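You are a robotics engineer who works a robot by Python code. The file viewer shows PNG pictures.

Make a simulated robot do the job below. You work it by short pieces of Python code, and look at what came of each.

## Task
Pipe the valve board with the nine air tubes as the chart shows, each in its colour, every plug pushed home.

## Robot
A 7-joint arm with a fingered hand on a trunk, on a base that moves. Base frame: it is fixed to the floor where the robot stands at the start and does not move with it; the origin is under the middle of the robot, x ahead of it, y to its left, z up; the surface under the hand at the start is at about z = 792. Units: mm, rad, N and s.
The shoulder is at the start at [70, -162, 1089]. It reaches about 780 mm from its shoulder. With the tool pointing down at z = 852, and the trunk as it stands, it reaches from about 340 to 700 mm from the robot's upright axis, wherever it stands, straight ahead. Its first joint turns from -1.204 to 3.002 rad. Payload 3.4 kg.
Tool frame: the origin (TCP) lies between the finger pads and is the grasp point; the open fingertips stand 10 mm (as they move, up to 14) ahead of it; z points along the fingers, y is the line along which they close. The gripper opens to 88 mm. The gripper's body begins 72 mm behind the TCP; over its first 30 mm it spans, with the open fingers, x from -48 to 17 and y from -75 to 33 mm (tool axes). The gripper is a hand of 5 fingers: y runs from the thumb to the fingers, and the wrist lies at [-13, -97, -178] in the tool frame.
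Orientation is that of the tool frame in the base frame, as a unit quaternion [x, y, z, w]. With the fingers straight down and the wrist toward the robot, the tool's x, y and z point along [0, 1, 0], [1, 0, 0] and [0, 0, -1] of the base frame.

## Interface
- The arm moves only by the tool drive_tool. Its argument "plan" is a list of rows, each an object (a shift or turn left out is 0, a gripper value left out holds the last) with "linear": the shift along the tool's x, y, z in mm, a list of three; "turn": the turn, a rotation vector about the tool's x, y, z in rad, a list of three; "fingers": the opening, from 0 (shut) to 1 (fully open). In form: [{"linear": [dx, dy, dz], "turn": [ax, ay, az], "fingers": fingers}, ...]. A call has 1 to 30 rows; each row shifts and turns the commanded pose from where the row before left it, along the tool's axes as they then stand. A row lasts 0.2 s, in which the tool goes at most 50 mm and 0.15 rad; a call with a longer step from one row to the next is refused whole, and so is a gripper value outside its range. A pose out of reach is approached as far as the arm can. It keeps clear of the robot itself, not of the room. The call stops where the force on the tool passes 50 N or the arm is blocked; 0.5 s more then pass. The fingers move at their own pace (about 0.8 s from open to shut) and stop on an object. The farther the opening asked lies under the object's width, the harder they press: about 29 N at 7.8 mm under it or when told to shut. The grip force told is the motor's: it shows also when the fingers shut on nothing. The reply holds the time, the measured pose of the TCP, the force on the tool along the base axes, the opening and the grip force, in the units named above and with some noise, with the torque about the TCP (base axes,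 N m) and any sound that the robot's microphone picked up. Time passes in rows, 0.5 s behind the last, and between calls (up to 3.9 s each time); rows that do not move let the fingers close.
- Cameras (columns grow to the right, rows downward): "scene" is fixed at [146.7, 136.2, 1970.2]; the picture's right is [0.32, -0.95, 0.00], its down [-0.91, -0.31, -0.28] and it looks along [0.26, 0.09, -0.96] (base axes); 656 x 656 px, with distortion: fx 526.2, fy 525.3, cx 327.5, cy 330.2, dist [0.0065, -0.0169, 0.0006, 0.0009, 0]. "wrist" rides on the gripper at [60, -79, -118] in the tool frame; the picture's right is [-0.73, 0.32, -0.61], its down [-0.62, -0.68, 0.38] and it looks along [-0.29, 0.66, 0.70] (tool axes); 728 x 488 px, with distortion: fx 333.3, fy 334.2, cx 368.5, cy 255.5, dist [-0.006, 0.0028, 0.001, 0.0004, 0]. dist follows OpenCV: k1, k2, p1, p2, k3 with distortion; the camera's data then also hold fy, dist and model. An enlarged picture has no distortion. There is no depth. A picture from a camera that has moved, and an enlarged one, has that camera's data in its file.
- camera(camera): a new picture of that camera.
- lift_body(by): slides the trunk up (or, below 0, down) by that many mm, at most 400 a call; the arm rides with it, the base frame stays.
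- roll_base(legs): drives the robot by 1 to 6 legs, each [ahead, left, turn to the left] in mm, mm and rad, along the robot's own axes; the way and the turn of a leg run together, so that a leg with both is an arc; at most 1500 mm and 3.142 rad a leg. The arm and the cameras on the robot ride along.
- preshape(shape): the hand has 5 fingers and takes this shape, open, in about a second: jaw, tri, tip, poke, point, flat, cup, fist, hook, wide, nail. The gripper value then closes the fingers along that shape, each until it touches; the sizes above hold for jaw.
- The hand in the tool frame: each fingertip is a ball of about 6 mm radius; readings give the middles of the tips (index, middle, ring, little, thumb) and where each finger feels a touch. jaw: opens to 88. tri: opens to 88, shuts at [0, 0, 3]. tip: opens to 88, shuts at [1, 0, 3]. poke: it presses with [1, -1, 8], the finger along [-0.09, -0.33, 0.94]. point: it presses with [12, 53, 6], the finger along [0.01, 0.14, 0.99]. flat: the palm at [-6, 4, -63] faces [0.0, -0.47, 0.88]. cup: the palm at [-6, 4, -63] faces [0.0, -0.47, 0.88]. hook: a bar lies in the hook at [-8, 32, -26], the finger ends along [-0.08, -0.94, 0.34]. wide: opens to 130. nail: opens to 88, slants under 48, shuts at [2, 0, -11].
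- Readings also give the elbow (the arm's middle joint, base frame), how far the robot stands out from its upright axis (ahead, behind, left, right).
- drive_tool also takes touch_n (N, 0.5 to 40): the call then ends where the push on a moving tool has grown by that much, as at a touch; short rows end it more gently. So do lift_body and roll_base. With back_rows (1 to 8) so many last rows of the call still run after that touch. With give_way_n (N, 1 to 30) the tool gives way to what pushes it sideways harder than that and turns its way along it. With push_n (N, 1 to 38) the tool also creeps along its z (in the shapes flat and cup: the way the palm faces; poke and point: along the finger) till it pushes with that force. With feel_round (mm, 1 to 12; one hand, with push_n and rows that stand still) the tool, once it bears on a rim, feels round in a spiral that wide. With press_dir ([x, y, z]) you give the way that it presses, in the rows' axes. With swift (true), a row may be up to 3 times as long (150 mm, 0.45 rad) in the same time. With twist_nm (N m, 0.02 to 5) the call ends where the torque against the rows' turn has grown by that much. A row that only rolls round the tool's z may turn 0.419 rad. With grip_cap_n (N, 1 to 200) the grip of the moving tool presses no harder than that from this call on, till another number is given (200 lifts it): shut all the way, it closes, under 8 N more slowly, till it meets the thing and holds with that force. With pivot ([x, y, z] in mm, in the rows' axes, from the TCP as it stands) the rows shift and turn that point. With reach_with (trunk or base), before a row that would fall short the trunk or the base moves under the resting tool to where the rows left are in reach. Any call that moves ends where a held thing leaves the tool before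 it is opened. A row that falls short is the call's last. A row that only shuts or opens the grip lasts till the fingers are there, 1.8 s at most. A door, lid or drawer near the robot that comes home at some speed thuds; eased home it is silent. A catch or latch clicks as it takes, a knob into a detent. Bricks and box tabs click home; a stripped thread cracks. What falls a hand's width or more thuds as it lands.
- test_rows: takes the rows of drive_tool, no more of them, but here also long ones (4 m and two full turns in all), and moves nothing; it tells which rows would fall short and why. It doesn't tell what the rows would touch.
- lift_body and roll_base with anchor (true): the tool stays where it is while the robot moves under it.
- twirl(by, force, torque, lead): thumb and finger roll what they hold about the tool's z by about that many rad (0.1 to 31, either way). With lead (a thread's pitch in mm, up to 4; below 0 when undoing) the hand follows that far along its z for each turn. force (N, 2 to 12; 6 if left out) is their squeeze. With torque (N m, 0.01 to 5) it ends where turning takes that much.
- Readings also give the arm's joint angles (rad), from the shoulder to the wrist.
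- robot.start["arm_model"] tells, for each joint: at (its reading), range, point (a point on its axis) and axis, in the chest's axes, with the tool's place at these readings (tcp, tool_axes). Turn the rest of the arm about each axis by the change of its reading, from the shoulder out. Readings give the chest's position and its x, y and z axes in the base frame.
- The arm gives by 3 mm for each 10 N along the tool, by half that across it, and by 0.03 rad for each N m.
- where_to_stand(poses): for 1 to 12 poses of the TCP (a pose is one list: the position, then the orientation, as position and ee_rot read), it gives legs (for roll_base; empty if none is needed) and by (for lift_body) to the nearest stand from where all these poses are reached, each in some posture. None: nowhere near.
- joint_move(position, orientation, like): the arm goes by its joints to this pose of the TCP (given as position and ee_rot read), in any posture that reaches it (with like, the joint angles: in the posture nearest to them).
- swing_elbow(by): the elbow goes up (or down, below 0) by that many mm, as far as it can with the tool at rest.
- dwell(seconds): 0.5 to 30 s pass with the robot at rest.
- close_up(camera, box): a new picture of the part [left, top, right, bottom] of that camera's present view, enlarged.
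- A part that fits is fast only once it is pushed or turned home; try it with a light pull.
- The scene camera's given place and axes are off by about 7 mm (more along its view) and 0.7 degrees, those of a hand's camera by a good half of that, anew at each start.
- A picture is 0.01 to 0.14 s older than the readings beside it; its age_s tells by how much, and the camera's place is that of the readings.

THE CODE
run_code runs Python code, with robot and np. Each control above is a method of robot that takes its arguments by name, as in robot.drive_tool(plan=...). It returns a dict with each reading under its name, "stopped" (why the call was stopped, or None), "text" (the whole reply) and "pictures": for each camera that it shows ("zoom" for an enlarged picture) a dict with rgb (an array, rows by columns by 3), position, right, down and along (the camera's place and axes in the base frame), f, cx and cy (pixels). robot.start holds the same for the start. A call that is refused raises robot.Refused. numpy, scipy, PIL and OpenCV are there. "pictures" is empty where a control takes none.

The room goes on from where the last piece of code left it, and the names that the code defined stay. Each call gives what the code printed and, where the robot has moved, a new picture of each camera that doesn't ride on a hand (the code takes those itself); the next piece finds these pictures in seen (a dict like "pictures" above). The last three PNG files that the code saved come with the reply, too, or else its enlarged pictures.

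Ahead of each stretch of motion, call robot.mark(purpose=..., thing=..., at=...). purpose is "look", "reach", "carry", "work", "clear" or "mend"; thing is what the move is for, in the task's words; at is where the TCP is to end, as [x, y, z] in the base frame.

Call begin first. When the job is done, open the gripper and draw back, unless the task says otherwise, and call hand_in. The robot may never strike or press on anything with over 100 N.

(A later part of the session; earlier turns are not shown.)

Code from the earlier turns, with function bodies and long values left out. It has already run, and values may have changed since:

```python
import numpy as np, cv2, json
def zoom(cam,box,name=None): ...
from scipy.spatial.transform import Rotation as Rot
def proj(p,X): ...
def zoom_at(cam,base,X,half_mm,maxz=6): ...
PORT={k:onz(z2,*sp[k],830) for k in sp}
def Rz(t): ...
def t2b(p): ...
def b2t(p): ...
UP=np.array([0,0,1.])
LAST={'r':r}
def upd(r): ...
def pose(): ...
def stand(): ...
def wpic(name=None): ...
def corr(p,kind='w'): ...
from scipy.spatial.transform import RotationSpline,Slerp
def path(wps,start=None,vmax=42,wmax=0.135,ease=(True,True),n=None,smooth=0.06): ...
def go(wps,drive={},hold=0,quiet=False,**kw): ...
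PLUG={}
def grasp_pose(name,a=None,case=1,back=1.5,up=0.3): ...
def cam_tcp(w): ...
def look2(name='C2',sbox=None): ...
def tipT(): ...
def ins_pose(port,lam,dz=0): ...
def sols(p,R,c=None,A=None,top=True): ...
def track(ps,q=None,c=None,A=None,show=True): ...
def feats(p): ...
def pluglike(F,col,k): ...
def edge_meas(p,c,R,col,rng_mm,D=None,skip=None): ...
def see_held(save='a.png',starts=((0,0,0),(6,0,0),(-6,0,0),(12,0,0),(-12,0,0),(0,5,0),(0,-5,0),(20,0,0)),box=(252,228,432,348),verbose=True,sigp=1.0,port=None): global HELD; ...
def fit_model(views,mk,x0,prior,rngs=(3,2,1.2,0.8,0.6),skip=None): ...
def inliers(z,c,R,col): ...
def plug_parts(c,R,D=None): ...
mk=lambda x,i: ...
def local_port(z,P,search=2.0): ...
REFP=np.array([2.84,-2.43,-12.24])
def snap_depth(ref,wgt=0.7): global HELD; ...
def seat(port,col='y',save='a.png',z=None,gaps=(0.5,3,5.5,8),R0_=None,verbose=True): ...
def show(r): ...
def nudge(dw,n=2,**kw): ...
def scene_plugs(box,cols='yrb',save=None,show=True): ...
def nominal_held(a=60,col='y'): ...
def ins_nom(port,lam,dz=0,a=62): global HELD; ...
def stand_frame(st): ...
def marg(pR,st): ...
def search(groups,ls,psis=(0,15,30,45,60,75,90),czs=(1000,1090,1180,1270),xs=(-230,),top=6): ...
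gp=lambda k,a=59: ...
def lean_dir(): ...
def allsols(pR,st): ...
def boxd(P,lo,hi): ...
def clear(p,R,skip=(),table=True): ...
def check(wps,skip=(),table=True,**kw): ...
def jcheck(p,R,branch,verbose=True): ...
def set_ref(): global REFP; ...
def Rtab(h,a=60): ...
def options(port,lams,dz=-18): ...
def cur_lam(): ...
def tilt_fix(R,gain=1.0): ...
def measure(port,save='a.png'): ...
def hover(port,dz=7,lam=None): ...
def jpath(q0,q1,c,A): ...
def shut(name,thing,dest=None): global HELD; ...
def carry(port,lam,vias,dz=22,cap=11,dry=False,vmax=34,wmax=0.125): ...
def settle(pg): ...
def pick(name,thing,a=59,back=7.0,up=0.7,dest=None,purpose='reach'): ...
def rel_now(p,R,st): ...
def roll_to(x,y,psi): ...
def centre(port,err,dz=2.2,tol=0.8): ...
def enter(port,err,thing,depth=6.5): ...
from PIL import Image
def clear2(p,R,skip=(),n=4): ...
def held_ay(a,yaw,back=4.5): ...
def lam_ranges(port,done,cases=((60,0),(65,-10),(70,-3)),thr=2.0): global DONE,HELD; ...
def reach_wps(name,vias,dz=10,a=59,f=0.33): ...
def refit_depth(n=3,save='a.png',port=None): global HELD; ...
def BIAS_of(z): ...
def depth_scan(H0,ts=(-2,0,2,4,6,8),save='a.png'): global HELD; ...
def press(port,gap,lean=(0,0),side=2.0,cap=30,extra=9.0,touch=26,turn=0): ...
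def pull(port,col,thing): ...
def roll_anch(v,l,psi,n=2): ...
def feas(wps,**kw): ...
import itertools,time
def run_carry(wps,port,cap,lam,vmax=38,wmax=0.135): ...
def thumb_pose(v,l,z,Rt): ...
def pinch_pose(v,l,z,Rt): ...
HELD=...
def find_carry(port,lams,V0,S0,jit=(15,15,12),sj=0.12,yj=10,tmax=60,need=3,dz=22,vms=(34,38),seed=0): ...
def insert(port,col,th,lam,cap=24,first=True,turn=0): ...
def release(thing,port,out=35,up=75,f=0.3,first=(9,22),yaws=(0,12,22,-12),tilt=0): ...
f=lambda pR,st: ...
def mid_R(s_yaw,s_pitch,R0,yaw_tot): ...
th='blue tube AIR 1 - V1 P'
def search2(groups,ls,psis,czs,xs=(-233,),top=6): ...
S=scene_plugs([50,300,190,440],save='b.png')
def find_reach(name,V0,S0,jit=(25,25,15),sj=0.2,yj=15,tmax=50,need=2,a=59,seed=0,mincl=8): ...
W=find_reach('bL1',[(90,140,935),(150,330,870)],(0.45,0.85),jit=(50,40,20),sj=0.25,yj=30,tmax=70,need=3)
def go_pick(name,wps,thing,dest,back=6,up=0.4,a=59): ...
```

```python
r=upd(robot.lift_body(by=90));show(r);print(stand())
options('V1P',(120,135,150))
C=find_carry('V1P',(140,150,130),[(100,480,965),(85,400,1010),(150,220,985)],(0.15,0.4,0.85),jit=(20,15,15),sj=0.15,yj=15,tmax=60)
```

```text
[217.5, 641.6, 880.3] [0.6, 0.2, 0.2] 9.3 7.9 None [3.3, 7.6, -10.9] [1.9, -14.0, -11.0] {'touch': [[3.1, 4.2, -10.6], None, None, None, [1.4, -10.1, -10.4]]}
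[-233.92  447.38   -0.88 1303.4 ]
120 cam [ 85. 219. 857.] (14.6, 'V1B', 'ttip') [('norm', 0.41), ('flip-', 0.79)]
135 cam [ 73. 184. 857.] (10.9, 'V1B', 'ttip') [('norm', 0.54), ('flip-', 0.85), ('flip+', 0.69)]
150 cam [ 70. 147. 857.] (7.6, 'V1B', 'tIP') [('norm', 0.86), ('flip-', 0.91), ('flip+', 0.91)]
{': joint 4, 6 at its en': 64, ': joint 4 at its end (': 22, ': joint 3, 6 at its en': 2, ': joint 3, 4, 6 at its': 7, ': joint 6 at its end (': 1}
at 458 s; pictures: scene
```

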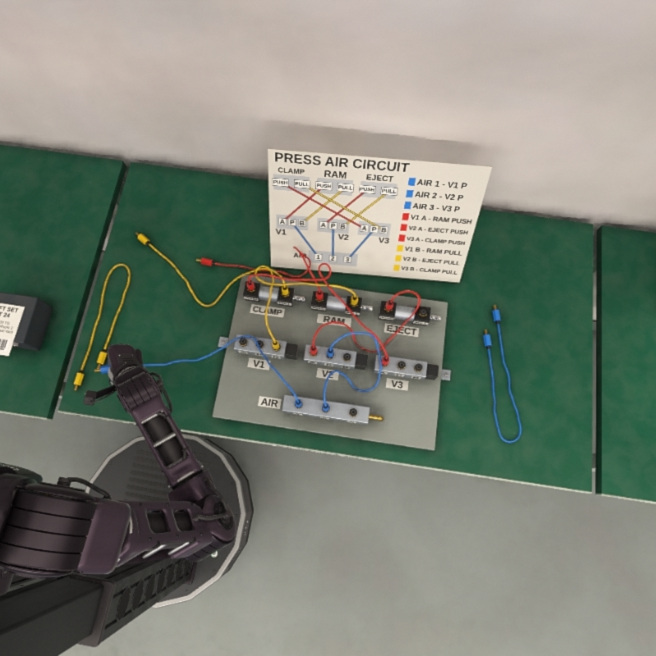

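```python
p,R=pose()
for P in ((100,490,950),(130,490,960),(140,450,1000),(60,490,920),(150,380,1000),(170,300,1000)):
    out=[]
    for sp in (0,0.3,0.6,1.0):
        row=[]
        for yw in (0,30,60):
            s_=allsols((t2b(P),mid_R(1,sp,R,yw)),stand());row.append(max([x[1] for x in s_ if x[0]!='norm']+[-1]))
        out.append(row)
    print(P,out)
Image.fromarray(zoom('scene',[150,300,330,430])['rgb']).save('c.png')
```

```text
(100, 490, 950) [[0.28, 0.5, 0.71], [0.14, 0.29, 0.44], [-1, 0.03, 0.23], [-1, -1, 0.28]]
(130, 490, 960) [[0.34, 0.58, 0.66], [0.22, 0.36, 0.53], [0.07, 0.11, 0.29], [-1, -1, 0.3]]
(140, 450, 1000) [[0.25, 0.51, 0.61], [0.18, 0.27, 0.45], [0.09, 0.14, 0.18], [-1, 0.02, 0.12]]
(60, 490, 920) [[0.27, 0.45, 0.71], [0.02, 0.26, 0.38], [-1, 0.04, 0.22], [-1, 0.15, 0.34]]
(150, 380, 1000) [[0.28, 0.56, 0.49], [0.13, 0.26, 0.46], [0.03, 0.09, 0.17], [-1, 0.15, 0.08]]
(170, 300, 1000) [[0.43, 0.66, 0.35], [0.21, 0.38, 0.59], [0.06, 0.13, 0.27], [-1, 0.11, 0.14]]
at 458 s; pictures: c.png
```

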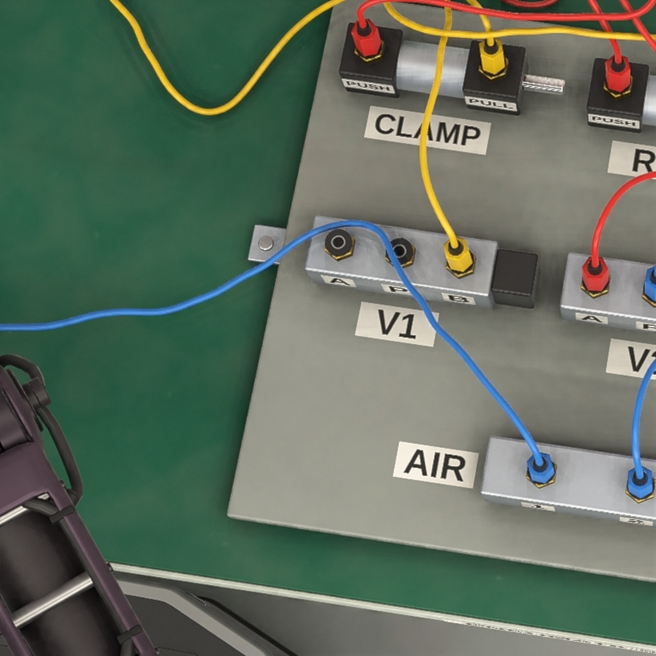

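```python
def search_carry(port,lams,spec,tmax=60,need=3,seed=0,dz=22,mincl=8):
    "spec: [((v,l,z),jitter,(yaw lo,hi),(pitch lo,hi))]"
    p,R=pose();rng=np.random.default_rng(seed);U=rng.uniform;t0=time.time();out=[];bad={}
    while time.time()-t0<tmax and len(out)<need:
        lam=rng.choice(lams);p1,R1=ins_pose(port,lam,dz);p2,_=ins_pose(port,lam,-18)
        V=[np.array(s[0])+U(-1,1,3)*s[1] for s in spec];Y=[U(*s[2]) for s in spec];Pt=np.maximum.accumulate([U(*s[3]) for s in spec])
        wps=[(t2b(v),mid_R(1,pt,R,y)) for v,y,pt in zip(V,Y,Pt)]+[(p1,R1)]
        if min(clear(q,Rq,(port,),False)[0] for q,Rq,_ in path(wps,vmax=38)[1])<mincl: bad['clear']=bad.get('clear',0)+1;continue
        ok,n,t=feas(wps,vmax=38,wmax=0.135)
        if ok and feas(wps+[(p2,R1)],vmax=40,wmax=0.14)[0]: out.append((lam,wps));print(lam,np.round(V).tolist(),np.round(Y),Pt.round(2),n)
        elif not ok: kk=t[t.find(':',20):][:22];bad[kk]=bad.get(kk,0)+1
    print(bad);return out
C=search_carry('V1P',(135,142,148),[((70,525,955),(10,5,10),(15,40),(0,0.12)),((95,400,1000),(20,15,10),(35,60),(0.1,0.4)),((160,225,975),(20,15,15),(35,60),(0.5,0.9))])
```

```text
148 [[65.0, 520.0, 945.0], [108.0, 412.0, 1002.0], [169.0, 226.0, 988.0]] [35. 35. 56.] [0.   0.32 0.57] 20
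142 [[77.0, 525.0, 951.0], [92.0, 386.0, 992.0], [167.0, 229.0, 978.0]] [25. 60. 60.] [0.08 0.3  0.78] 20
148 [[63.0, 527.0, 956.0], [87.0, 400.0, 1008.0], [177.0, 221.0, 977.0]] [23. 50. 43.] [0.05 0.37 0.59] 20
{}
at 458 s; pictures: scene
```

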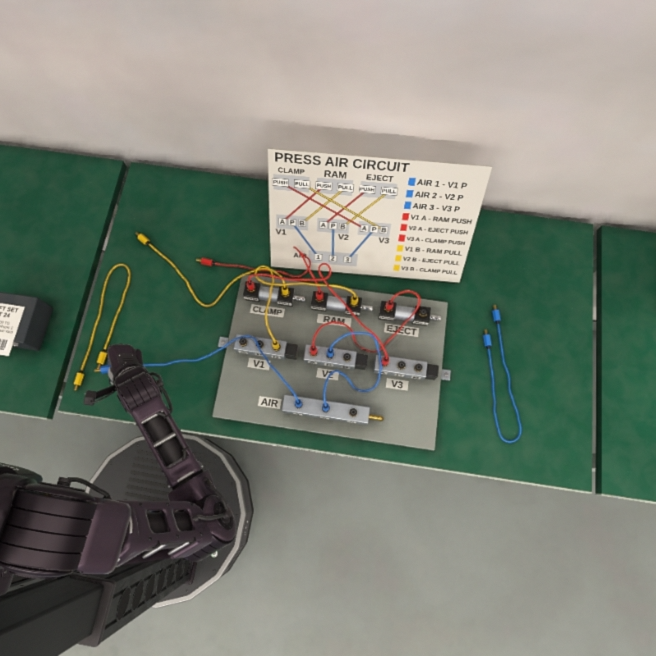

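```python
robot.mark(purpose='carry',thing=th,at=C[2][1][-1][0].tolist())
ok=run_carry(C[2][1],'V1P',11,148)
Image.fromarray(zoom('scene',[190,290,350,450])['rgb']).save('c.png')
```

```text
(18.3, 'V1B', 'ttip') True 20
[397.7, 367.8, 890.5] [0.0, -0.6, -0.6] 10.9 8.1 None [4.0, 7.2, -11.2] [2.6, -12.9, -12.0] {'touch': [[3.3, 5.1, -11.2], None, None, None, [3.4, -9.5, -10.0]]}
[-0.145, 0.867, -0.443, 1.784, -0.452, -0.3, -0.003] elbow [-173.86   62.08 1093.1 ]
held c [  9.15  -2.75 -11.19] a 67.6 yaw -3.6 hexx [ 0.21 -0.75 -0.63] tip [34.06 -4.42 -0.92] +- [0.01 0.04 0.07] (86, 0.01, -0.15) [75, 75, 75, 75, 75] | world axis [-0.14 -0.04 -0.99] tip-port [-0.21 -2.6  22.69]
pinch on axis [  3.36  -2.36 -13.58] behind centre 6.3
140 cam [ 72. 177. 837.] (9.8, 'V1B', 'ttip') [('norm', 0.73), ('flip-', 0.94), ('flip+', 0.67)]
148 cam [ 70. 157. 837.] (8.1, 'V1B', 'ttip') [('norm', 0.96), ('flip-', 0.97), ('flip+', 0.3)]
156 cam [ 72. 138. 837.] (5.9, 'V1B', 'tIP') [('norm', 1.02), ('flip-', 1.0), ('flip+', 0.2)]
at 462 s; pictures: scene, a.png, b.png, c.png
```

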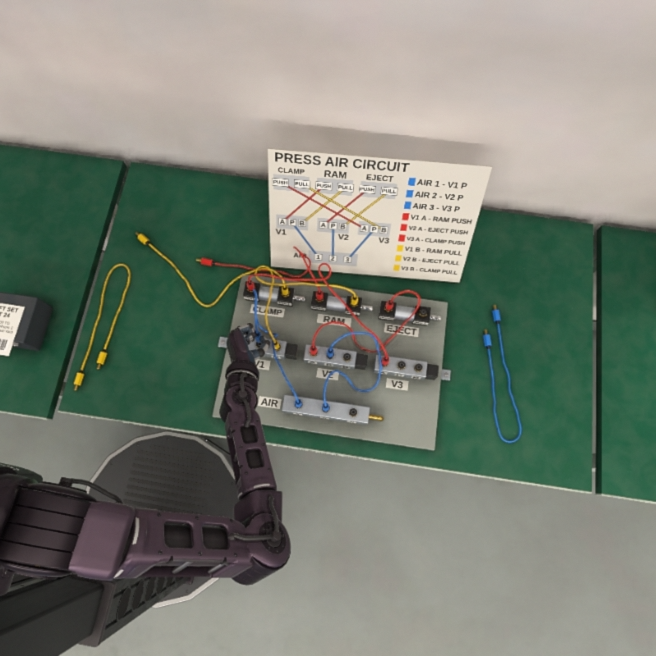

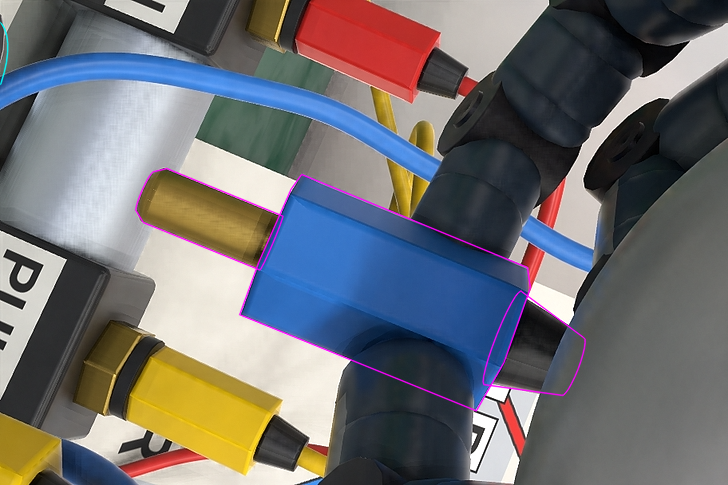

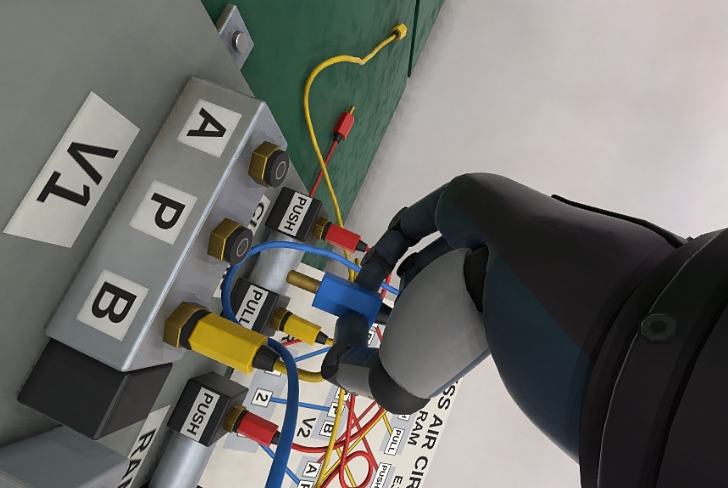

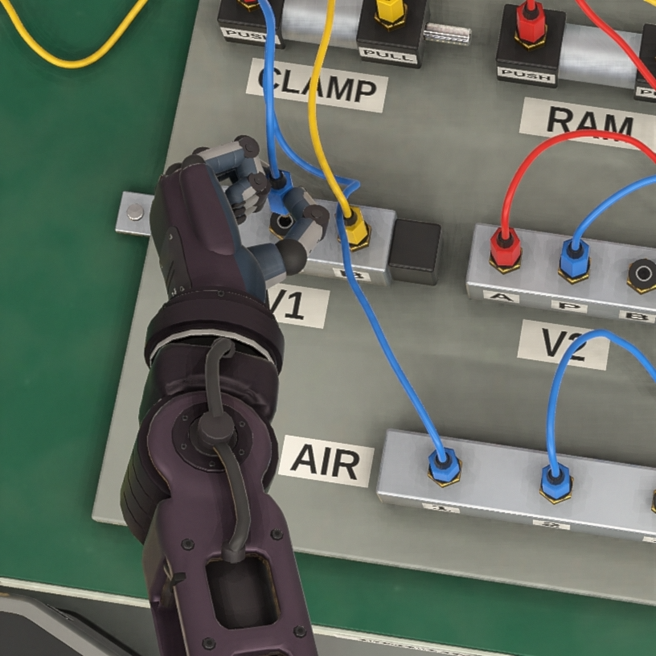

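```python
ok=insert('V1P','b',th,143);print(ok)
```

```text
held c [  8.83  -2.14 -10.27] a 73.1 yaw -7.0 hexx [ 0.1  -0.76 -0.64] tip [34.48 -5.42 -2.49] +- [0.31 0.67 1.03] (86, 0.03, -0.17) [70, 70, 69, 69, 68] | world axis [-0.11 -0.01 -0.99] tip-port [-0.72  0.02  7.1 ]
depth snap -1.9 ring [-0.16  0.59  0.5 ] 6.5 tip error [-1.69 -0.66  6.52]
held c [  8.81  -2.1  -10.22] a 73.2 yaw -7.1 hexx [ 0.1  -0.76 -0.65] tip [34.46 -5.42 -2.46] +- [0.2  0.46 0.71] (83, 0.03, -0.17) [70, 69, 69, 69, 69] | world axis [-0.06 -0.   -1.  ] tip-port [-0.94  1.39  1.69]
depth snap -2.0 ring [-0.12  1.   -1.04] 6.6 tip error [-1.99  0.29  2.59]
held c [  8.96  -2.48 -10.83] a 73.4 yaw -7.3 hexx [ 0.1  -0.74 -0.67] tip [34.63 -5.89 -3.2 ] +- [0.2  0.47 0.71] (83, 0.03, -0.18) [70, 69, 69, 69, 69] | world axis [-0.07 -0.01 -1.  ] tip-port [0.28 0.15 2.29]
depth snap -1.2 ring [ 0.    0.05 -0.11] 6.5 tip error [-0.47  0.04  2.31]
[395.1, 369.8, 869.3] [-1.1, 0.0, 1.1] 11.4 8.0 stopped in row 5: the force on the tool changed by as much as was asked; the commanded pose now lies on the row's line, as far along as the tool got [3.0, 6.7, -10.9] [2.6, -12.9, -12.0] {'touch': [[3.1, 4.8, -10.3], None, None, None, [3.0, -8.4, -10.5]], 'stopped in row 5': "the force on the tool changed by as much as was asked; the commanded pose now lies on the row's line, as far along as the tool got"}
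depth about 1.3 drift [0.4 0.5]
gap 13.2 lean of top (deg) [-3.27 -3.41] shift [0.06 1.75] (68, 0.02, -0.23) [(60, 13.2), (60, 13.3), (59, 13.5), (59, 13.3)]
NOT IN
False
at 467 s; pictures: scene, a.png, b.png
```

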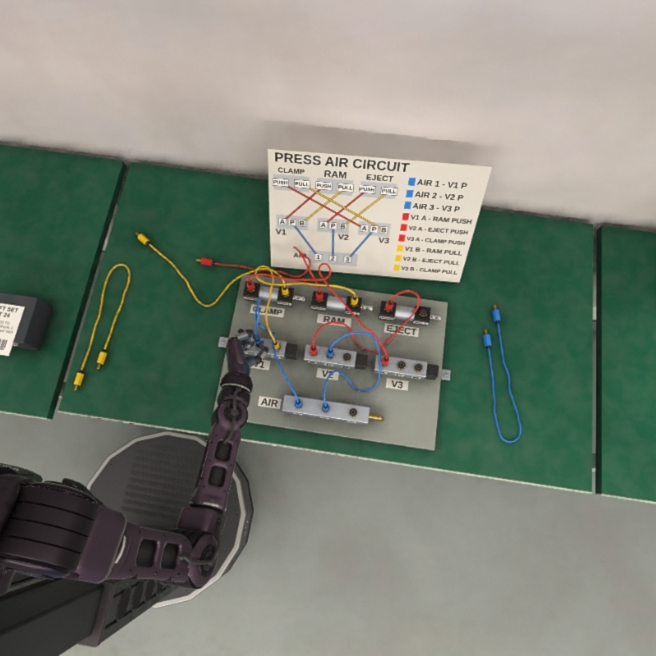

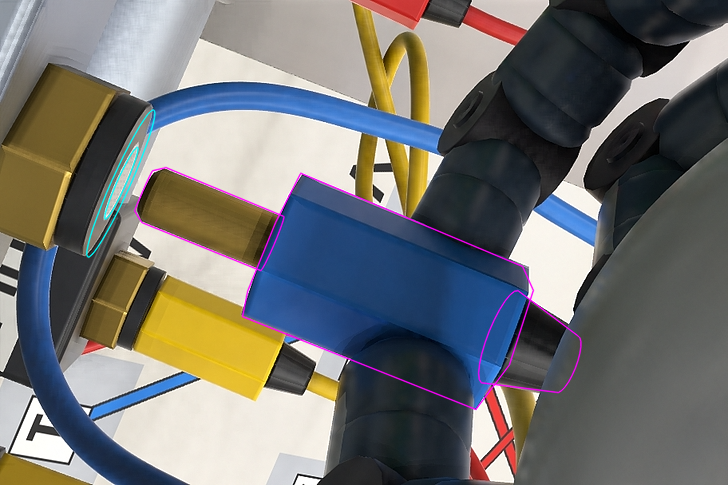

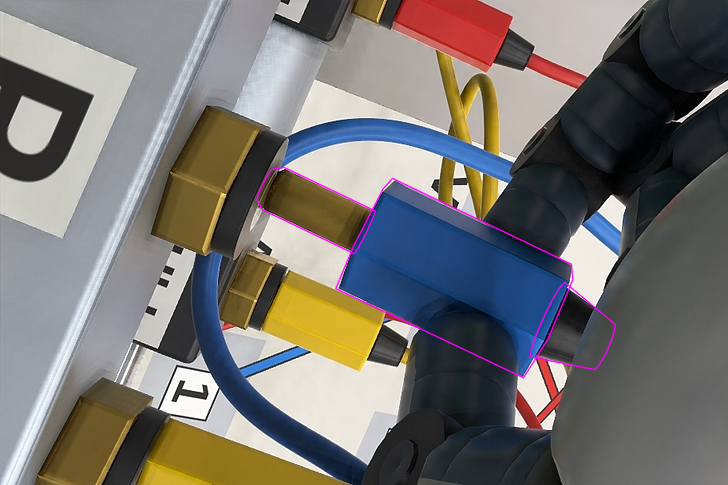

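```python
err=measure('V1P')
zw=corr(zoom_at('wrist',corr(wpic()),PORT['V1P']+UP*2,12));im=zw['rgb'].copy();a=np.linspace(0,2*np.pi,40)
for rr in(3.9,8):cv2.polylines(im,[(proj(zw,PORT['V1P']+rr*np.c_[np.cos(a),np.sin(a),0*a])*8).astype(np.int32)],True,(0,255,255),1,cv2.LINE_AA,3)
Image.fromarray(im).save('b.png');print(REFP,np.array(LAST['r']['fingertips'])[[0,4]].mean(0))
```

```text
held c [  9.64  -3.48 -12.69] a 71.4 yaw -2.0 hexx [ 0.19 -0.73 -0.66] tip [35.21 -4.42 -4.07] +- [0.07 0.2  0.3 ] (76, 0.03, -0.22) [60, 60, 60, 60, 60] | world axis [ 0.    0.06 -1.  ] tip-port [-1.93  1.6  -1.12]
ring not trusted [ 0.53 -2.24 -0.3 ] 3.48987078666687
depth snap 1.5 ring [0. 0. 0.] 3.5 tip error [-1.05  1.67 -1.01]
[  3.36  -2.36 -13.58] [  2.8   -3.1  -11.45]
at 467 s; pictures: a.png, b.png
```

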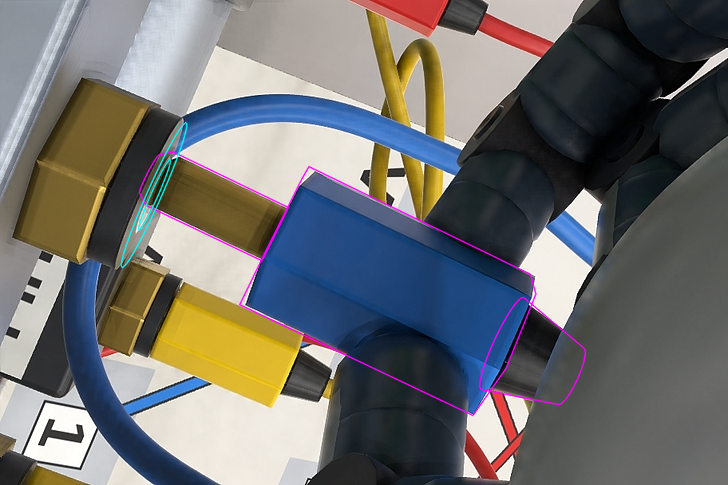

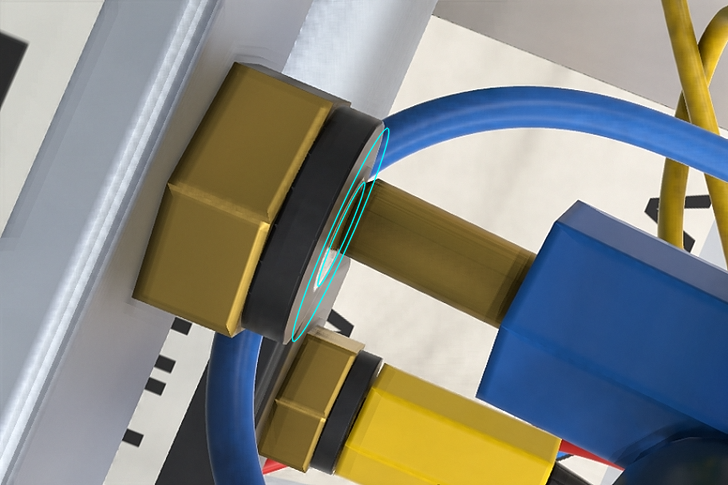

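```python
def reenter(port,col,th,d,cap=24,turn=0,down=5.0):
    p0,R0p=pose();d=np.r_[d,0.0]
    rows=[{'linear':(R0p.T@(d*0.6+UP*0.3)).tolist()},{'linear':(R0p.T@(d*0.4)).tolist()}]+[{'linear':(R0p.T@(-UP*(down+0.3)/4)).tolist()}]*4
    r=upd(robot.drive_tool(plan=rows,touch_n=4.5));show(r);print('moved',pose()[0]-p0)
    g,c,R=seat(port,col,save='b.png',gaps=(5,7,9,12,14))
    if not(4.5<g<11.3 and np.degrees(np.linalg.norm(R[:2,2]))<8): print('NOT IN');return False
    r=press(port,g,0.85*np.degrees(-R[:2,2]),side=1.2,cap=cap,extra=10,turn=turn)
    if 'snap' in str(r.get('heard')): return pull(port,col,th)
    g,c,R=seat(port,col);print('NO SNAP');return False
ok=reenter('V1P','b',th,[0.5,-1.7])
```

```text
[394.5, 367.3, 869.2] [-0.5, -0.5, 2.3] 10.8 8.1 stopped in row 5: the force on the tool changed by as much as was asked; the commanded pose now lies on the row's line, as far along as the tool got [3.1, 7.8, -10.4] [2.6, -12.9, -12.0] {'touch': [[3.0, 5.2, -10.5], None, None, None, [2.9, -9.1, -10.2]], 'stopped in row 5': "the force on the tool changed by as much as was asked; the commanded pose now lies on the row's line, as far along as the tool got"}
moved [-0.6 -2.5 -0.1]
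gap 15.5 lean of top (deg) [ 5.27 -5.37] shift [-0.1   2.71] (81, 0.04, -0.24) [(66, 15.5), (65, 15.4), (57, 15.3), (52, 16.4)]
NOT IN
at 469 s; pictures: scene, b.png
```

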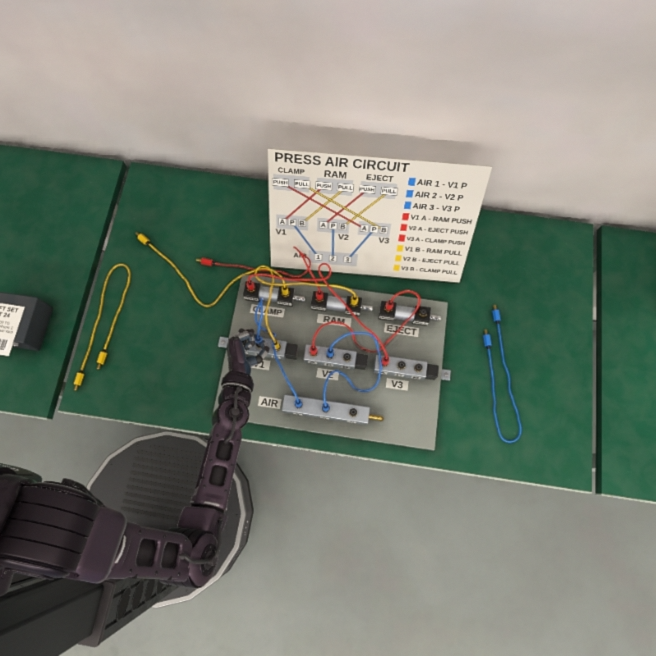

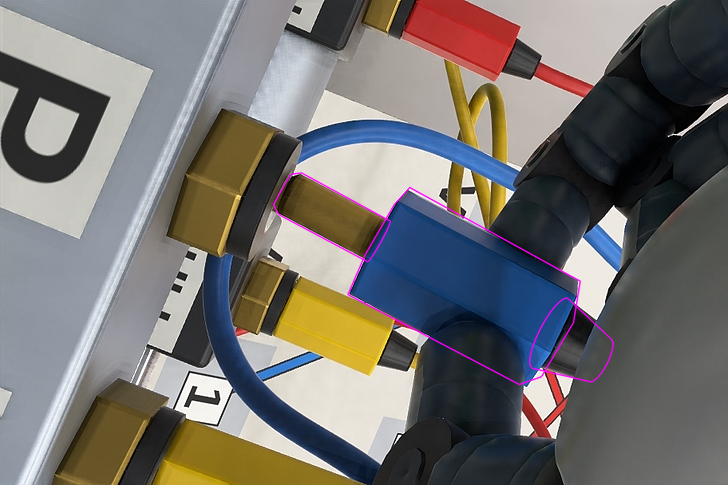

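```python
robot.mark(purpose='mend',thing=th,at=pose()[0].tolist())
err=measure('V1P')
p0,R0p=pose();Rn=tilt_fix(R0p,0.6)
r=go([(p0+R0p@tipT()+UP*2.5-R0p@tipT(),R0p),(p0+R0p@tipT()+np.r_[-err[:2]*0.8,4.5]-Rn@tipT(),Rn)],vmax=3,wmax=0.04,quiet=True,hold=1);show(r);print(r['joint angles'])
err=measure('V1P','b.png')
depth_scan(HELD,ts=(-3,-1.5,0,1.5,3),save='a.png')
```

```text
held c [  8.52  -2.49 -11.96] a 70.1 yaw 1.4 hexx [ 0.25 -0.74 -0.63] tip [33.91 -1.85 -2.79] +- [0.01 0.01 0.02] (81, 0.02, -0.17) [68, 68, 68, 68, 68] | world axis [ 0.05  0.1  -0.99] tip-port [3.51 2.85 1.3 ]
ring not trusted [ 0.26 -1.65  1.09] 3.5436952114105225
depth snap 0.3 ring [0. 0. 0.] 3.5 tip error [3.71 2.86 1.33]
[393.6, 364.9, 874.0] [-0.6, -0.7, -1.0] 10.7 8.3 None [4.8, 8.0, -11.1] [1.8, -12.9, -12.3] {'touch': [[4.7, 4.8, -11.5], None, None, None, [2.7, -8.9, -11.3]]}
[-0.269, 0.445, -0.094, 1.662, -0.841, -0.101, -0.07]
held c [  8.96  -3.   -11.3 ] a 69.4 yaw -7.1 hexx [ 0.14 -0.75 -0.64] tip [34.04 -6.35 -1.86] +- [0.05 0.11 0.16] (83, 0.02, -0.14) [69, 69, 69, 69, 68] | world axis [-0.03 -0.1  -0.99] tip-port [-0.55 -6.01  2.72]
depth snap -0.2 ring [-0.07  0.34 -0.1 ] 6.3 tip error [-0.6  -6.36  2.82]
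-3 [  9.58  -4.67 -13.92] a 66.1 yaw -5.0 (77, 0.03, -0.19) 63
-1.5 [  9.29  -3.87 -12.65] a 67.4 yaw -5.8 (81, 0.02, -0.17) 65
0 [  8.98  -3.07 -11.39] a 68.4 yaw -6.5 (82, 0.02, -0.14) 68
1.5 [  8.68  -2.29 -10.13] a 69.4 yaw -7.0 (82, 0.03, -0.11) 64
3 [ 8.41 -1.52 -8.83] a 70.6 yaw -7.6 (81, 0.03, -0.09) 60
at 470 s; pictures: scene, a.png, b.png
```

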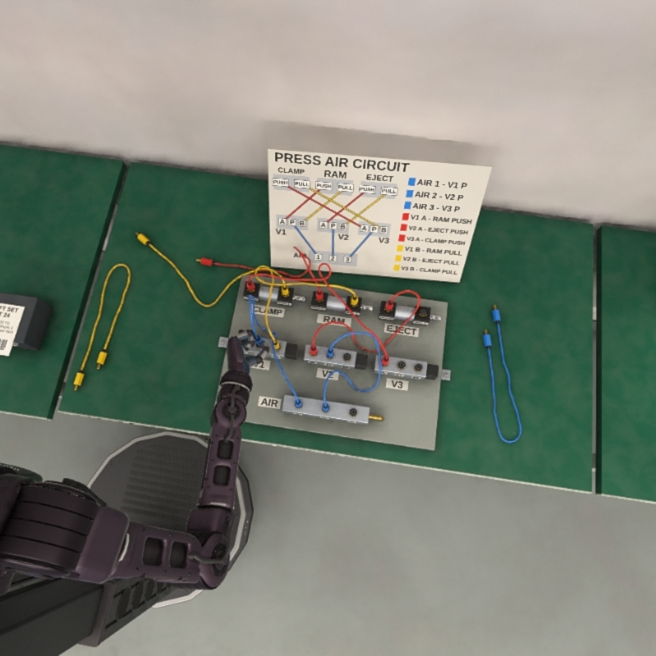

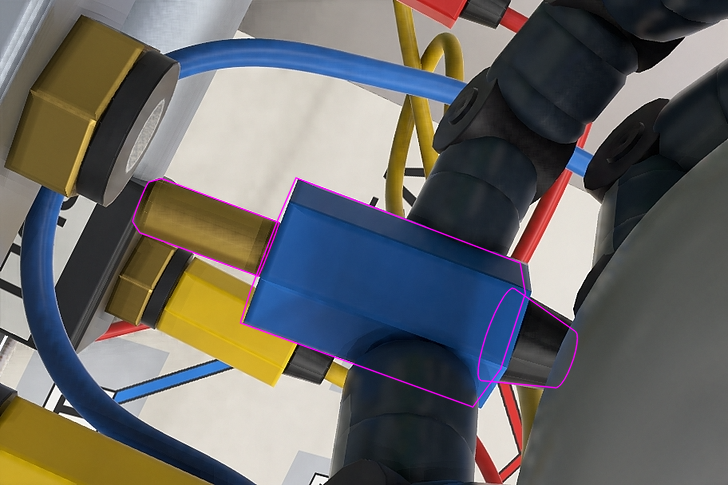

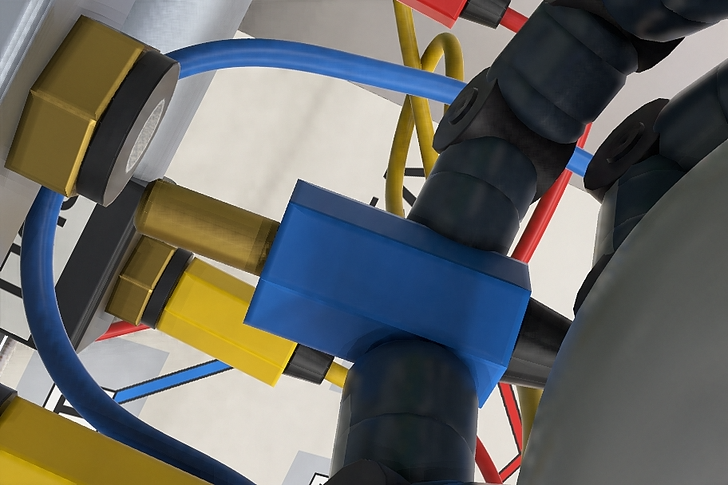

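```python
def enter(port,err,thing,depth=6.5):
    p0,R0p=pose();d=np.r_[-0.5*err[:2],-(err[2]+depth)];robot.mark(purpose='work',thing=thing,at=(p0+np.r_[-err[:2],-err[2]-14]).tolist())
    r=upd(robot.drive_tool(plan=[{'linear':(R0p.T@d/5).tolist()}]*5,touch_n=4.8));show(r)
    dep=p0[2]-pose()[0][2]-err[2];print('depth about %.1f'%dep,'drift',(pose()[0]-p0)[:2]);return dep
snap_depth(REFP,1.0)
ok=insert('V1P','b',th,143,first=False);print(ok)
```

```text
held c [  8.95  -2.96 -11.24] a 69.4 yaw -7.2 hexx [ 0.14 -0.76 -0.64] tip [34.02 -6.32 -1.81] +- [0.04 0.11 0.15] (82, 0.02, -0.14) [68, 68, 68, 68, 68] | world axis [-0.03 -0.1  -0.99] tip-port [-0.49 -6.01  2.72]
depth snap -0.3 ring [-0.07  0.34 -0.1 ] 6.3 tip error [-0.59 -6.36  2.81]
held c [  8.88  -3.04 -11.35] a 69.4 yaw -7.7 hexx [ 0.14 -0.74 -0.65] tip [33.93 -6.64 -1.93] +- [0.07 0.16 0.25] (81, 0.02, -0.15) [73, 73, 73, 73, 73] | world axis [-0.02 -0.06 -1.  ] tip-port [-0.85  0.24  3.  ]
depth snap -0.2 ring [ 0.01 -0.12  0.2 ] 6.7 tip error [-0.97  0.35  2.79]
held c [  8.88  -3.03 -11.35] a 68.2 yaw -6.9 hexx [ 0.17 -0.74 -0.65] tip [33.76 -6.28 -1.37] +- [0.07 0.16 0.25] (81, 0.02, -0.13) [72, 72, 71, 71, 71] | world axis [ 0.   -0.05 -1.  ] tip-port [ 1.11 -0.61  2.03]
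depth snap -0.0 ring [ 0.15 -0.68  0.11] 6.4 tip error [0.94 0.07 1.92]
held c [  8.57  -2.83 -10.82] a 66.3 yaw -1.4 hexx [ 0.24 -0.77 -0.6 ] tip [33.28 -3.51  0.04] +- [0.44 1.04 1.6 ] (78, 0.02, -0.14) [68, 68, 68, 68, 68] | world axis [ 0.08  0.01 -1.  ] tip-port [3.56 0.87 2.25]
depth snap -0.2 ring [ 0.3  -1.04 -0.77] 6.9 tip error [3.15 1.9  3.01]
held c [  8.54  -2.77 -10.7 ] a 66.3 yaw -1.4 hexx [ 0.24 -0.77 -0.6 ] tip [33.26 -3.44  0.14] +- [0.   0.01 0.02] (78, 0.02, -0.13) [69, 69, 69, 69, 69] | world axis [ 0.08  0.01 -1.  ] tip-port [1.77 1.71 1.82]
depth snap -0.3 ring [ 0.02  0.15 -0.56] 6.7 tip error [1.57 1.54 2.36]
NOT CENTRED
False
at 473 s; pictures: scene, a.png
```

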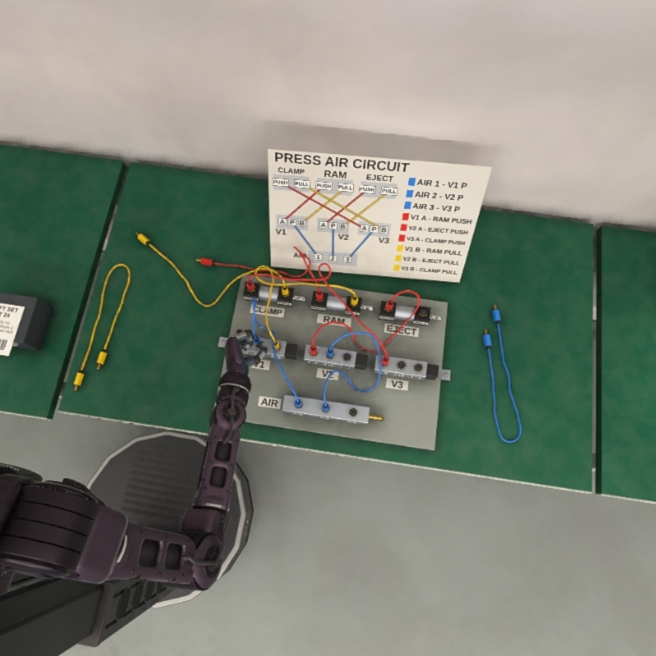

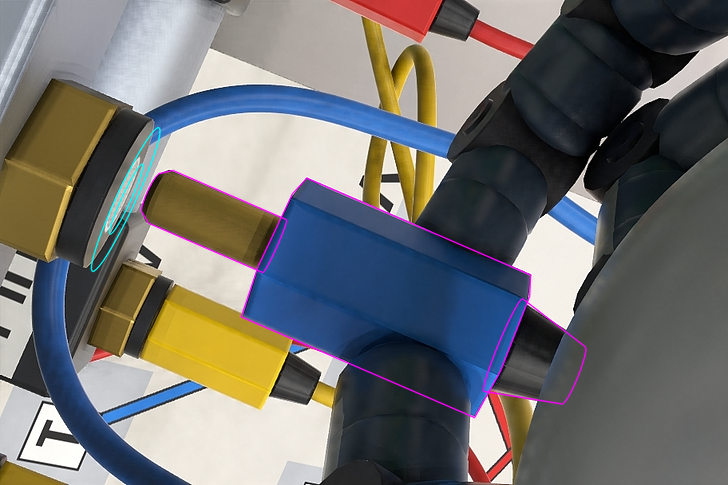

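```python
def finish(port,col,th,err,cap=24,turn=0):
    dep=enter(port,err,th)
    g,c,R=seat(port,col,save='b.png',gaps=(5,7,9,12,14))
    if not(dep>2.8 and 4.5<g<11.5 and np.degrees(np.linalg.norm(R[:2,2]))<8.5): print('NOT IN');return False
    r=press(port,g,0.85*np.degrees(-R[:2,2]),side=1.2,cap=cap,extra=10,turn=turn)
    if 'snap' in str(r.get('heard')): return pull(port,col,th)
    g,c,R=seat(port,col);print('NO SNAP');return False
r=nudge([-1.3,-1.3,0],1);err=measure('V1P')
if np.linalg.norm(err[:2])<1.3 and np.degrees(np.arcsin(HELD[1][1,2]))>-4: ok=finish('V1P','b',th,err)
```

```text
[389.8, 368.8, 873.3] [-0.1, 0.5, -0.2] 10.8 7.6 None [3.8, 6.9, -11.7] [3.4, -13.6, -11.2] {'touch': [[3.8, 4.2, -9.9], None, None, None, [3.0, -10.4, -10.2]]}
held c [  8.53  -2.75 -10.67] a 66.3 yaw -1.4 hexx [ 0.24 -0.76 -0.6 ] tip [33.24 -3.4   0.2 ] +- [0.   0.01 0.01] (78, 0.02, -0.13) [68, 68, 68, 68, 68] | world axis [ 0.08  0.02 -1.  ] tip-port [0.08 0.01 1.83]
depth snap -0.4 ring [ 0.1  -0.22 -0.6 ] 6.4 tip error [-0.23  0.21  2.41]
[390.1, 369.0, 865.1] [1.8, 1.4, 1.7] 11.1 7.6 stopped in row 5: the force on the tool changed by as much as was asked; the commanded pose now lies on the row's line, as far along as the tool got [3.8, 6.9, -11.7] [1.7, -13.7, -10.9] {'touch': [[2.6, 3.7, -9.3], None, None, None, [1.3, -10.2, -11.5]], 'stopped in row 5': "the force on the tool changed by as much as was asked; the commanded pose now lies on the row's line, as far along as the tool got"}
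depth about 5.8 drift [0.3 0.2]
gap 8.3 lean of top (deg) [-7.35 -0.75] shift [-0.11  1.04] (53, 0.03, -0.14) [(51, 8.3), (51, 8.3), (51, 8.3), (51, 8.3)]
[393.0, 368.9, 852.2] [1.7, 1.4, 14.7] 23.7 6.6 None [2.9, 8.2, -10.8] [0.5, -12.3, -12.7] {'touch': [[2.6, 5.2, -9.5], None, None, None, [1.0, -8.3, -11.8]], 'heard': 'snap'}
[393.0, 367.6, 856.5] [0.0, 1.0, -6.1] 24.1 6.1 None [3.4, 6.9, -11.2] [3.0, -11.7, -12.3] {'touch': [[2.6, 5.6, -10.1], None, None, None, [2.9, -8.9, -11.3]]}
gap 0.6 lean of top (deg) [ 0.67 -1.76] shift [-0.01  0.34] (29, 0.02, -0.01) [(29, 0.6), (29, 0.7), (28, 0.6), (28, 0.6)]
HOLDS
at 479 s; pictures: scene, b.png, a.png
```

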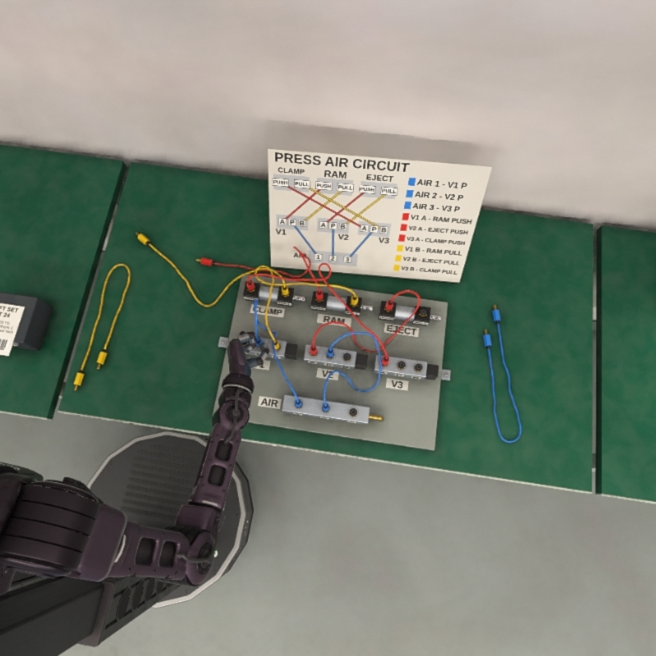

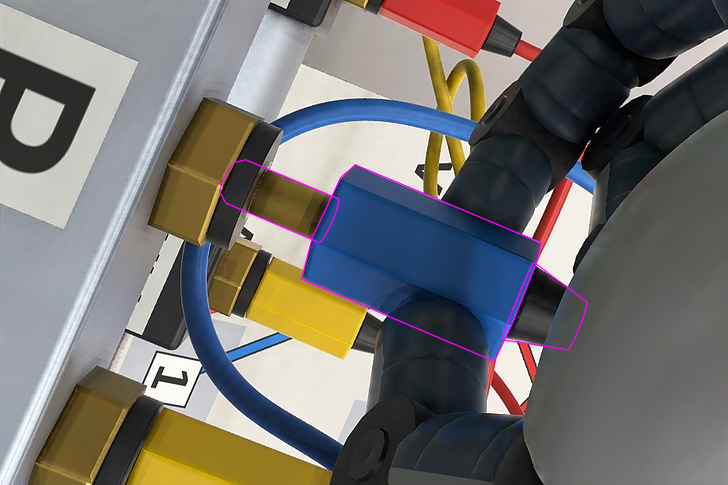

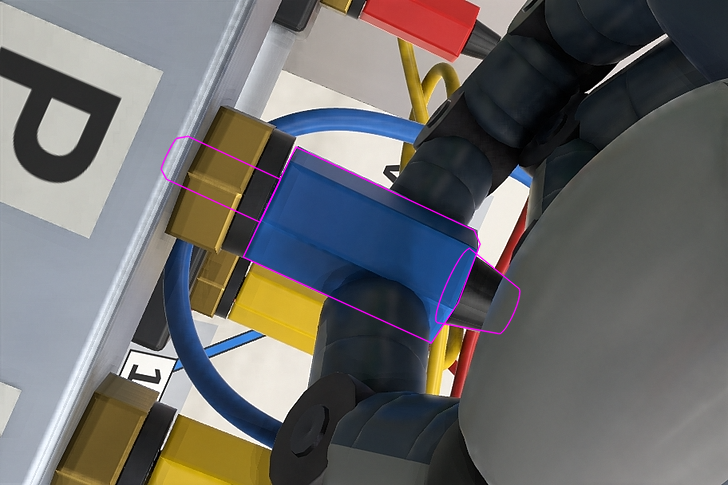

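```python
r=release(th,'V1P',first=(14,18),out=45,up=70,yaws=(0,12,-12,22))
Image.fromarray(zoom('scene',[200,240,440,440])['rgb']).save('c.png')
print('A2',f(gp('A2'),stand()))
for st in ((-233,447,15,1303),(-233,400,30,1250),(-233,447,0,1250),(-233,350,15,1250)):print(st,f(gp('A2'),st))
G=[[ins_nom('V2B',l,-14,68) for l in (214,221)],[gp('b1a')],[gp('b1b')],[ins_nom('V3P',l,-14,68) for l in (215,235,260)],[ins_nom('AIR3',l,-14,68) for l in (180,210,240)]]
res=search2(G,ls=(-200,-150,-100,-50,0,50),psis=(0,15,30,45,60),czs=(1180,1250,1303),top=8)
```

```text
yaw 0 clear (14.5, 'V1B', 'ttip') every row is in reach

time: 482.0 | position: [352.4, 388.0, 930.0] | force: [0.1, -0.1, -0.2] | torque: [0.0, 0.03, 0.0] | opening: 25.6 | grip_force: 0.1 | joint angles: [-0.421, 0.557, -0.15, 1.998, -0.731, -0.321, -0.079] | stopped: None
    joints allow a turn about the tool's z of : [0.524, -1.396]
A2 []
(-233, 447, 15, 1303) [('norm', 0.48, [1.0, 0.4, -2.1, 0.9, -0.4, 0.7, 1.8]), ('flip+', 0.48, [0.8, 0.4, -1.7, 0.9, 2.3, -0.8, -1.1])]
(-233, 400, 30, 1250) [('norm', 0.79, [0.9, 0.7, -1.8, 1.4, -0.8, 0.6, 2.2]), ('flip-', 0.07, [1.3, 0.5, -2.5, 1.4, -2.8, -0.5, -1.7]), ('flip+', 0.74, [0.8, 0.7, -1.5, 1.4, 2.1, -0.7, -0.8])]
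(-233, 447, 0, 1250) [('norm', 0.5, [1.1, 0.1, -2.0, 1.0, -0.6, 0.8, 2.0]), ('flip+', 0.5, [1.0, 0.2, -1.9, 1.0, 2.3, -0.9, -1.0])]
(-233, 350, 15, 1250) [('norm', 0.55, [1.1, 0.2, -2.0, 1.0, -0.6, 0.7, 2.1]), ('flip+', 0.55, [1.0, 0.2, -1.7, 1.0, 2.2, -0.8, -0.9])]
(0.56, (-233, -100, 30, 1303), [(0.98, 'norm', 1), (0.58, 'flip-', 0), (0.56, 'flip-', 0), (0.8, 'norm', 0), (0.81, 'norm', 2)])
(0.54, (-233, -100, 45, 1303), [(0.89, 'norm', 1), (0.61, 'flip-', 0), (0.6, 'flip-', 0), (0.54, 'norm', 0), (0.75, 'norm', 2)])
(0.53, (-233, -150, 45, 1303), [(0.91, 'norm', 1), (0.53, 'flip-', 0), (0.6, 'flip-', 0), (0.68, 'norm', 0), (0.76, 'norm', 2)])
(0.53, (-233, 0, 15, 1250), [(0.89, 'norm', 1), (0.58, 'flip-', 0), (0.53, 'flip-', 0), (0.64, 'norm', 0), (0.71, 'norm', 2)])
(0.53, (-233, 0, 30, 1250), [(0.82, 'norm', 1), (0.58, 'flip-', 0), (0.62, 'flip-', 0), (0.53, 'norm', 0), (0.66, 'norm', 2)])
(0.52, (-233, -50, 15, 1250), [(0.86, 'norm', 1), (0.52, 'flip-', 0), (0.61, 'flip-', 0), (0.8, 'norm', 0), (0.68, 'norm', 2)])
(0.52, (-233, -50, 30, 1250), [(0.77, 'norm', 1), (0.52, 'flip-', 0), (0.6, 'flip-', 0), (0.69, 'norm', 0), (0.63, 'norm', 2)])
(0.51, (-233, -150, 30, 1303), [(0.99, 'norm', 1), (0.51, 'flip-', 0), (0.6, 'flip-', 0), (0.94, 'norm', 0), (0.8, 'norm', 2)])
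at 482 s; pictures: scene, c.png
```

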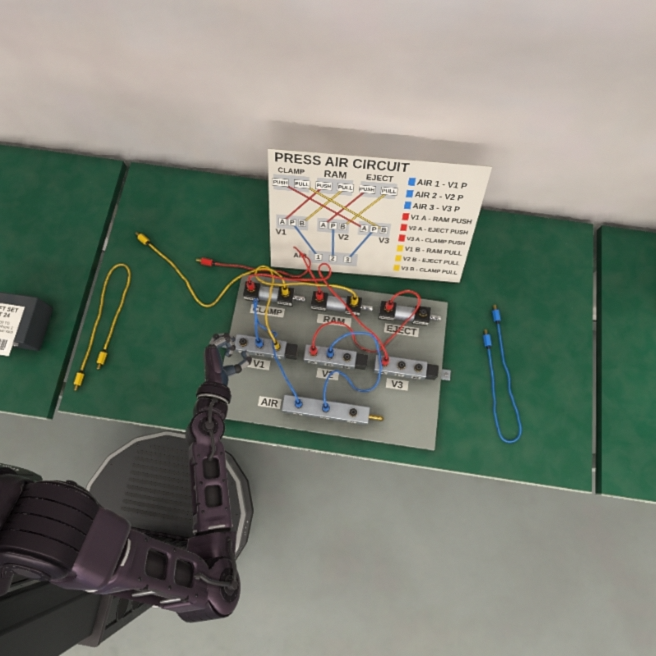

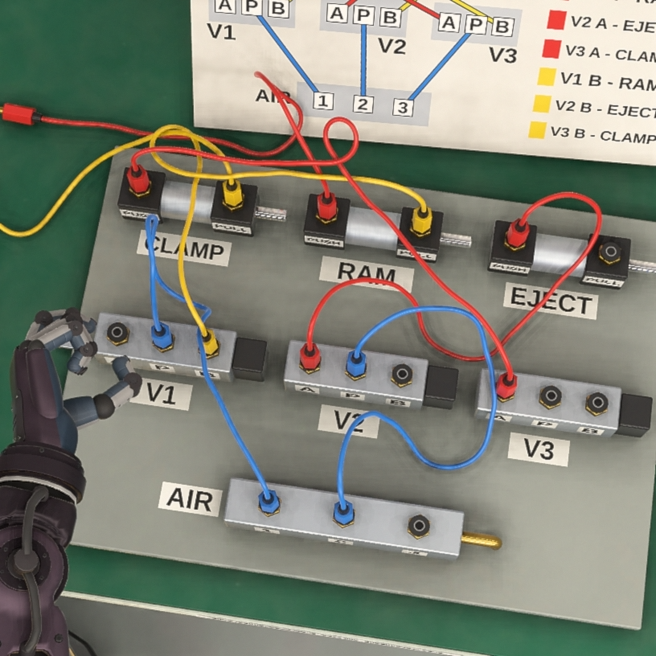

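```python
th='yellow tube V2 B - EJECT PULL'
print(f(gp('A2'),(-233,430,30,1303)))
robot.mark(purpose='reach',thing=th,at=grasp_pose('A2',a=59,back=6,up=0.4)[0].tolist())
r=roll_to(-233,430,30);print(b2t(pose()[0]),r['joint angles'])
W=find_reach('A2',[(200,470,900)],(0.55,),jit=(30,30,15),sj=0.25,yj=20,tmax=50,need=2)
for w_ in W: check(w_)
```

```text
[('norm', 0.69, [0.8, 0.7, -1.8, 1.1, -0.6, 0.6, 1.9]), ('flip-', 0.05, [1.1, 0.5, -2.5, 1.1, -2.7, -0.6, -1.9]), ('flip+', 0.65, [0.6, 0.7, -1.4, 1.1, 2.1, -0.8, -1.0])]
[388.9, 633.7, 929.8] [0.5, 0.0, 0.0] 0.1 25.6 None [1.3, 18.2, -9.7] [2.1, -19.9, -10.3] {}
stand [-233.62  430.26   29.77 1304.7 ]
[265.   412.55 929.8 ] [-0.421, 0.555, -0.15, 1.997, -0.733, -0.319, -0.079]
[[200.0, 470.0, 900.0]] [0.55] [0.] 16
{}
16 rows | every row is in reach | clear (10.6, 'table', 'ttip') row 15 | track {'q': [0.28, 0.51, -0.59, 1.19, 1.49, -1.16, -0.88], 'margin': 0.23, 'end': 0.26, 'step': 0.22, 'cost': 2.08, 'elbow': 1043.86}
at 484 s; pictures: scene
```

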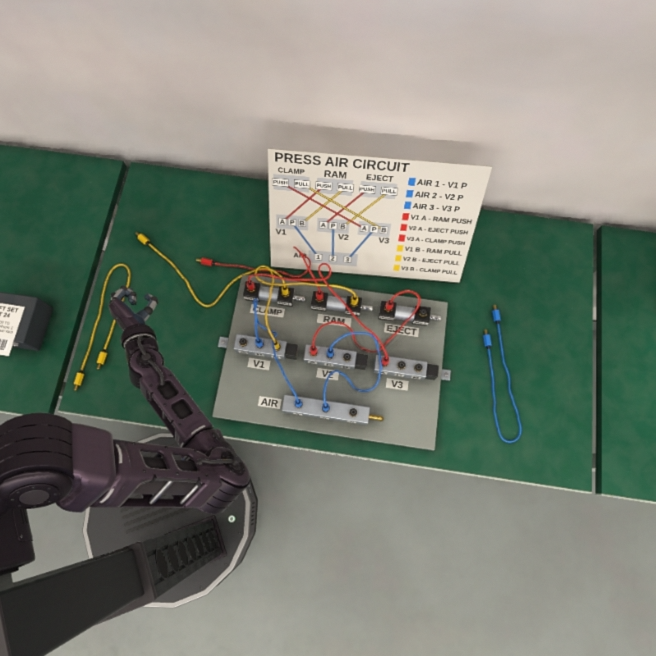

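```python
ok=go_pick('A2',W[0],th,ins_nom('V2B',218,22)[0])
```

```text
[247.1, 712.5, 787.4] [0.0, 0.8, -1.0] 0.1 27.6 None [2.7, 19.7, -9.5] [1.1, -21.1, -11.4] {}
[0.37, 0.6, -0.838, 1.189, 1.686, -1.018, -0.895]
A2 wrist [240.4  714.36 787.  ] -172.6 d [-1.32 -0.44] -0.6 (100, 0.04, 0.09)
[243.8, 717.0, 777.7] [-0.1, 1.0, 2.4] 0.0 29.5 stopped in row 6: the force on the tool changed by as much as was asked; the commanded pose now lies on the row's line, as far along as the tool got [1.4, 21.2, -11.0] [1.1, -21.1, -11.4] {'touch': [None, [-10.6, 0.3, -20.5], None, None, None], 'stopped in row 6': "the force on the tool changed by as much as was asked; the commanded pose now lies on the row's line, as far along as the tool got"}
off [1.9  2.14 0.81]
[243.6, 716.9, 777.8] [0.7, -0.4, 1.3] 5.0 5.9 None [2.1, 6.7, -9.0] [2.0, -14.2, -11.6] {'mean force': [0.07, 0.0, 0.98], 'touch': [[2.3, 3.9, -8.8], None, None, None, [1.5, -11.3, -10.3]]}
[241.1, 717.1, 789.7] [0.5, 0.1, -0.3] 8.8 5.5 None [5.3, 6.4, -9.6] [2.0, -14.2, -11.6] {'touch': [[5.3, 2.9, -10.0], None, None, None, [3.2, -11.3, -9.5]]}
held c [  8.71  -4.67 -11.  ] a 62.9 yaw -9.6 hexx [-0.29 -0.93  0.23] tip [32.41 -9.17  1.11] +- [0.01 0.02 0.03] (88, 0.03, -0.06) [76, 76, 76, 76, 75] | world axis [-0.95 -0.29  0.07]
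pinch on axis [  3.4   -3.66 -13.72] behind centre 6.1
deeper than the tips by 2.4
at 494 s; pictures: scene, b.png, a.png
```

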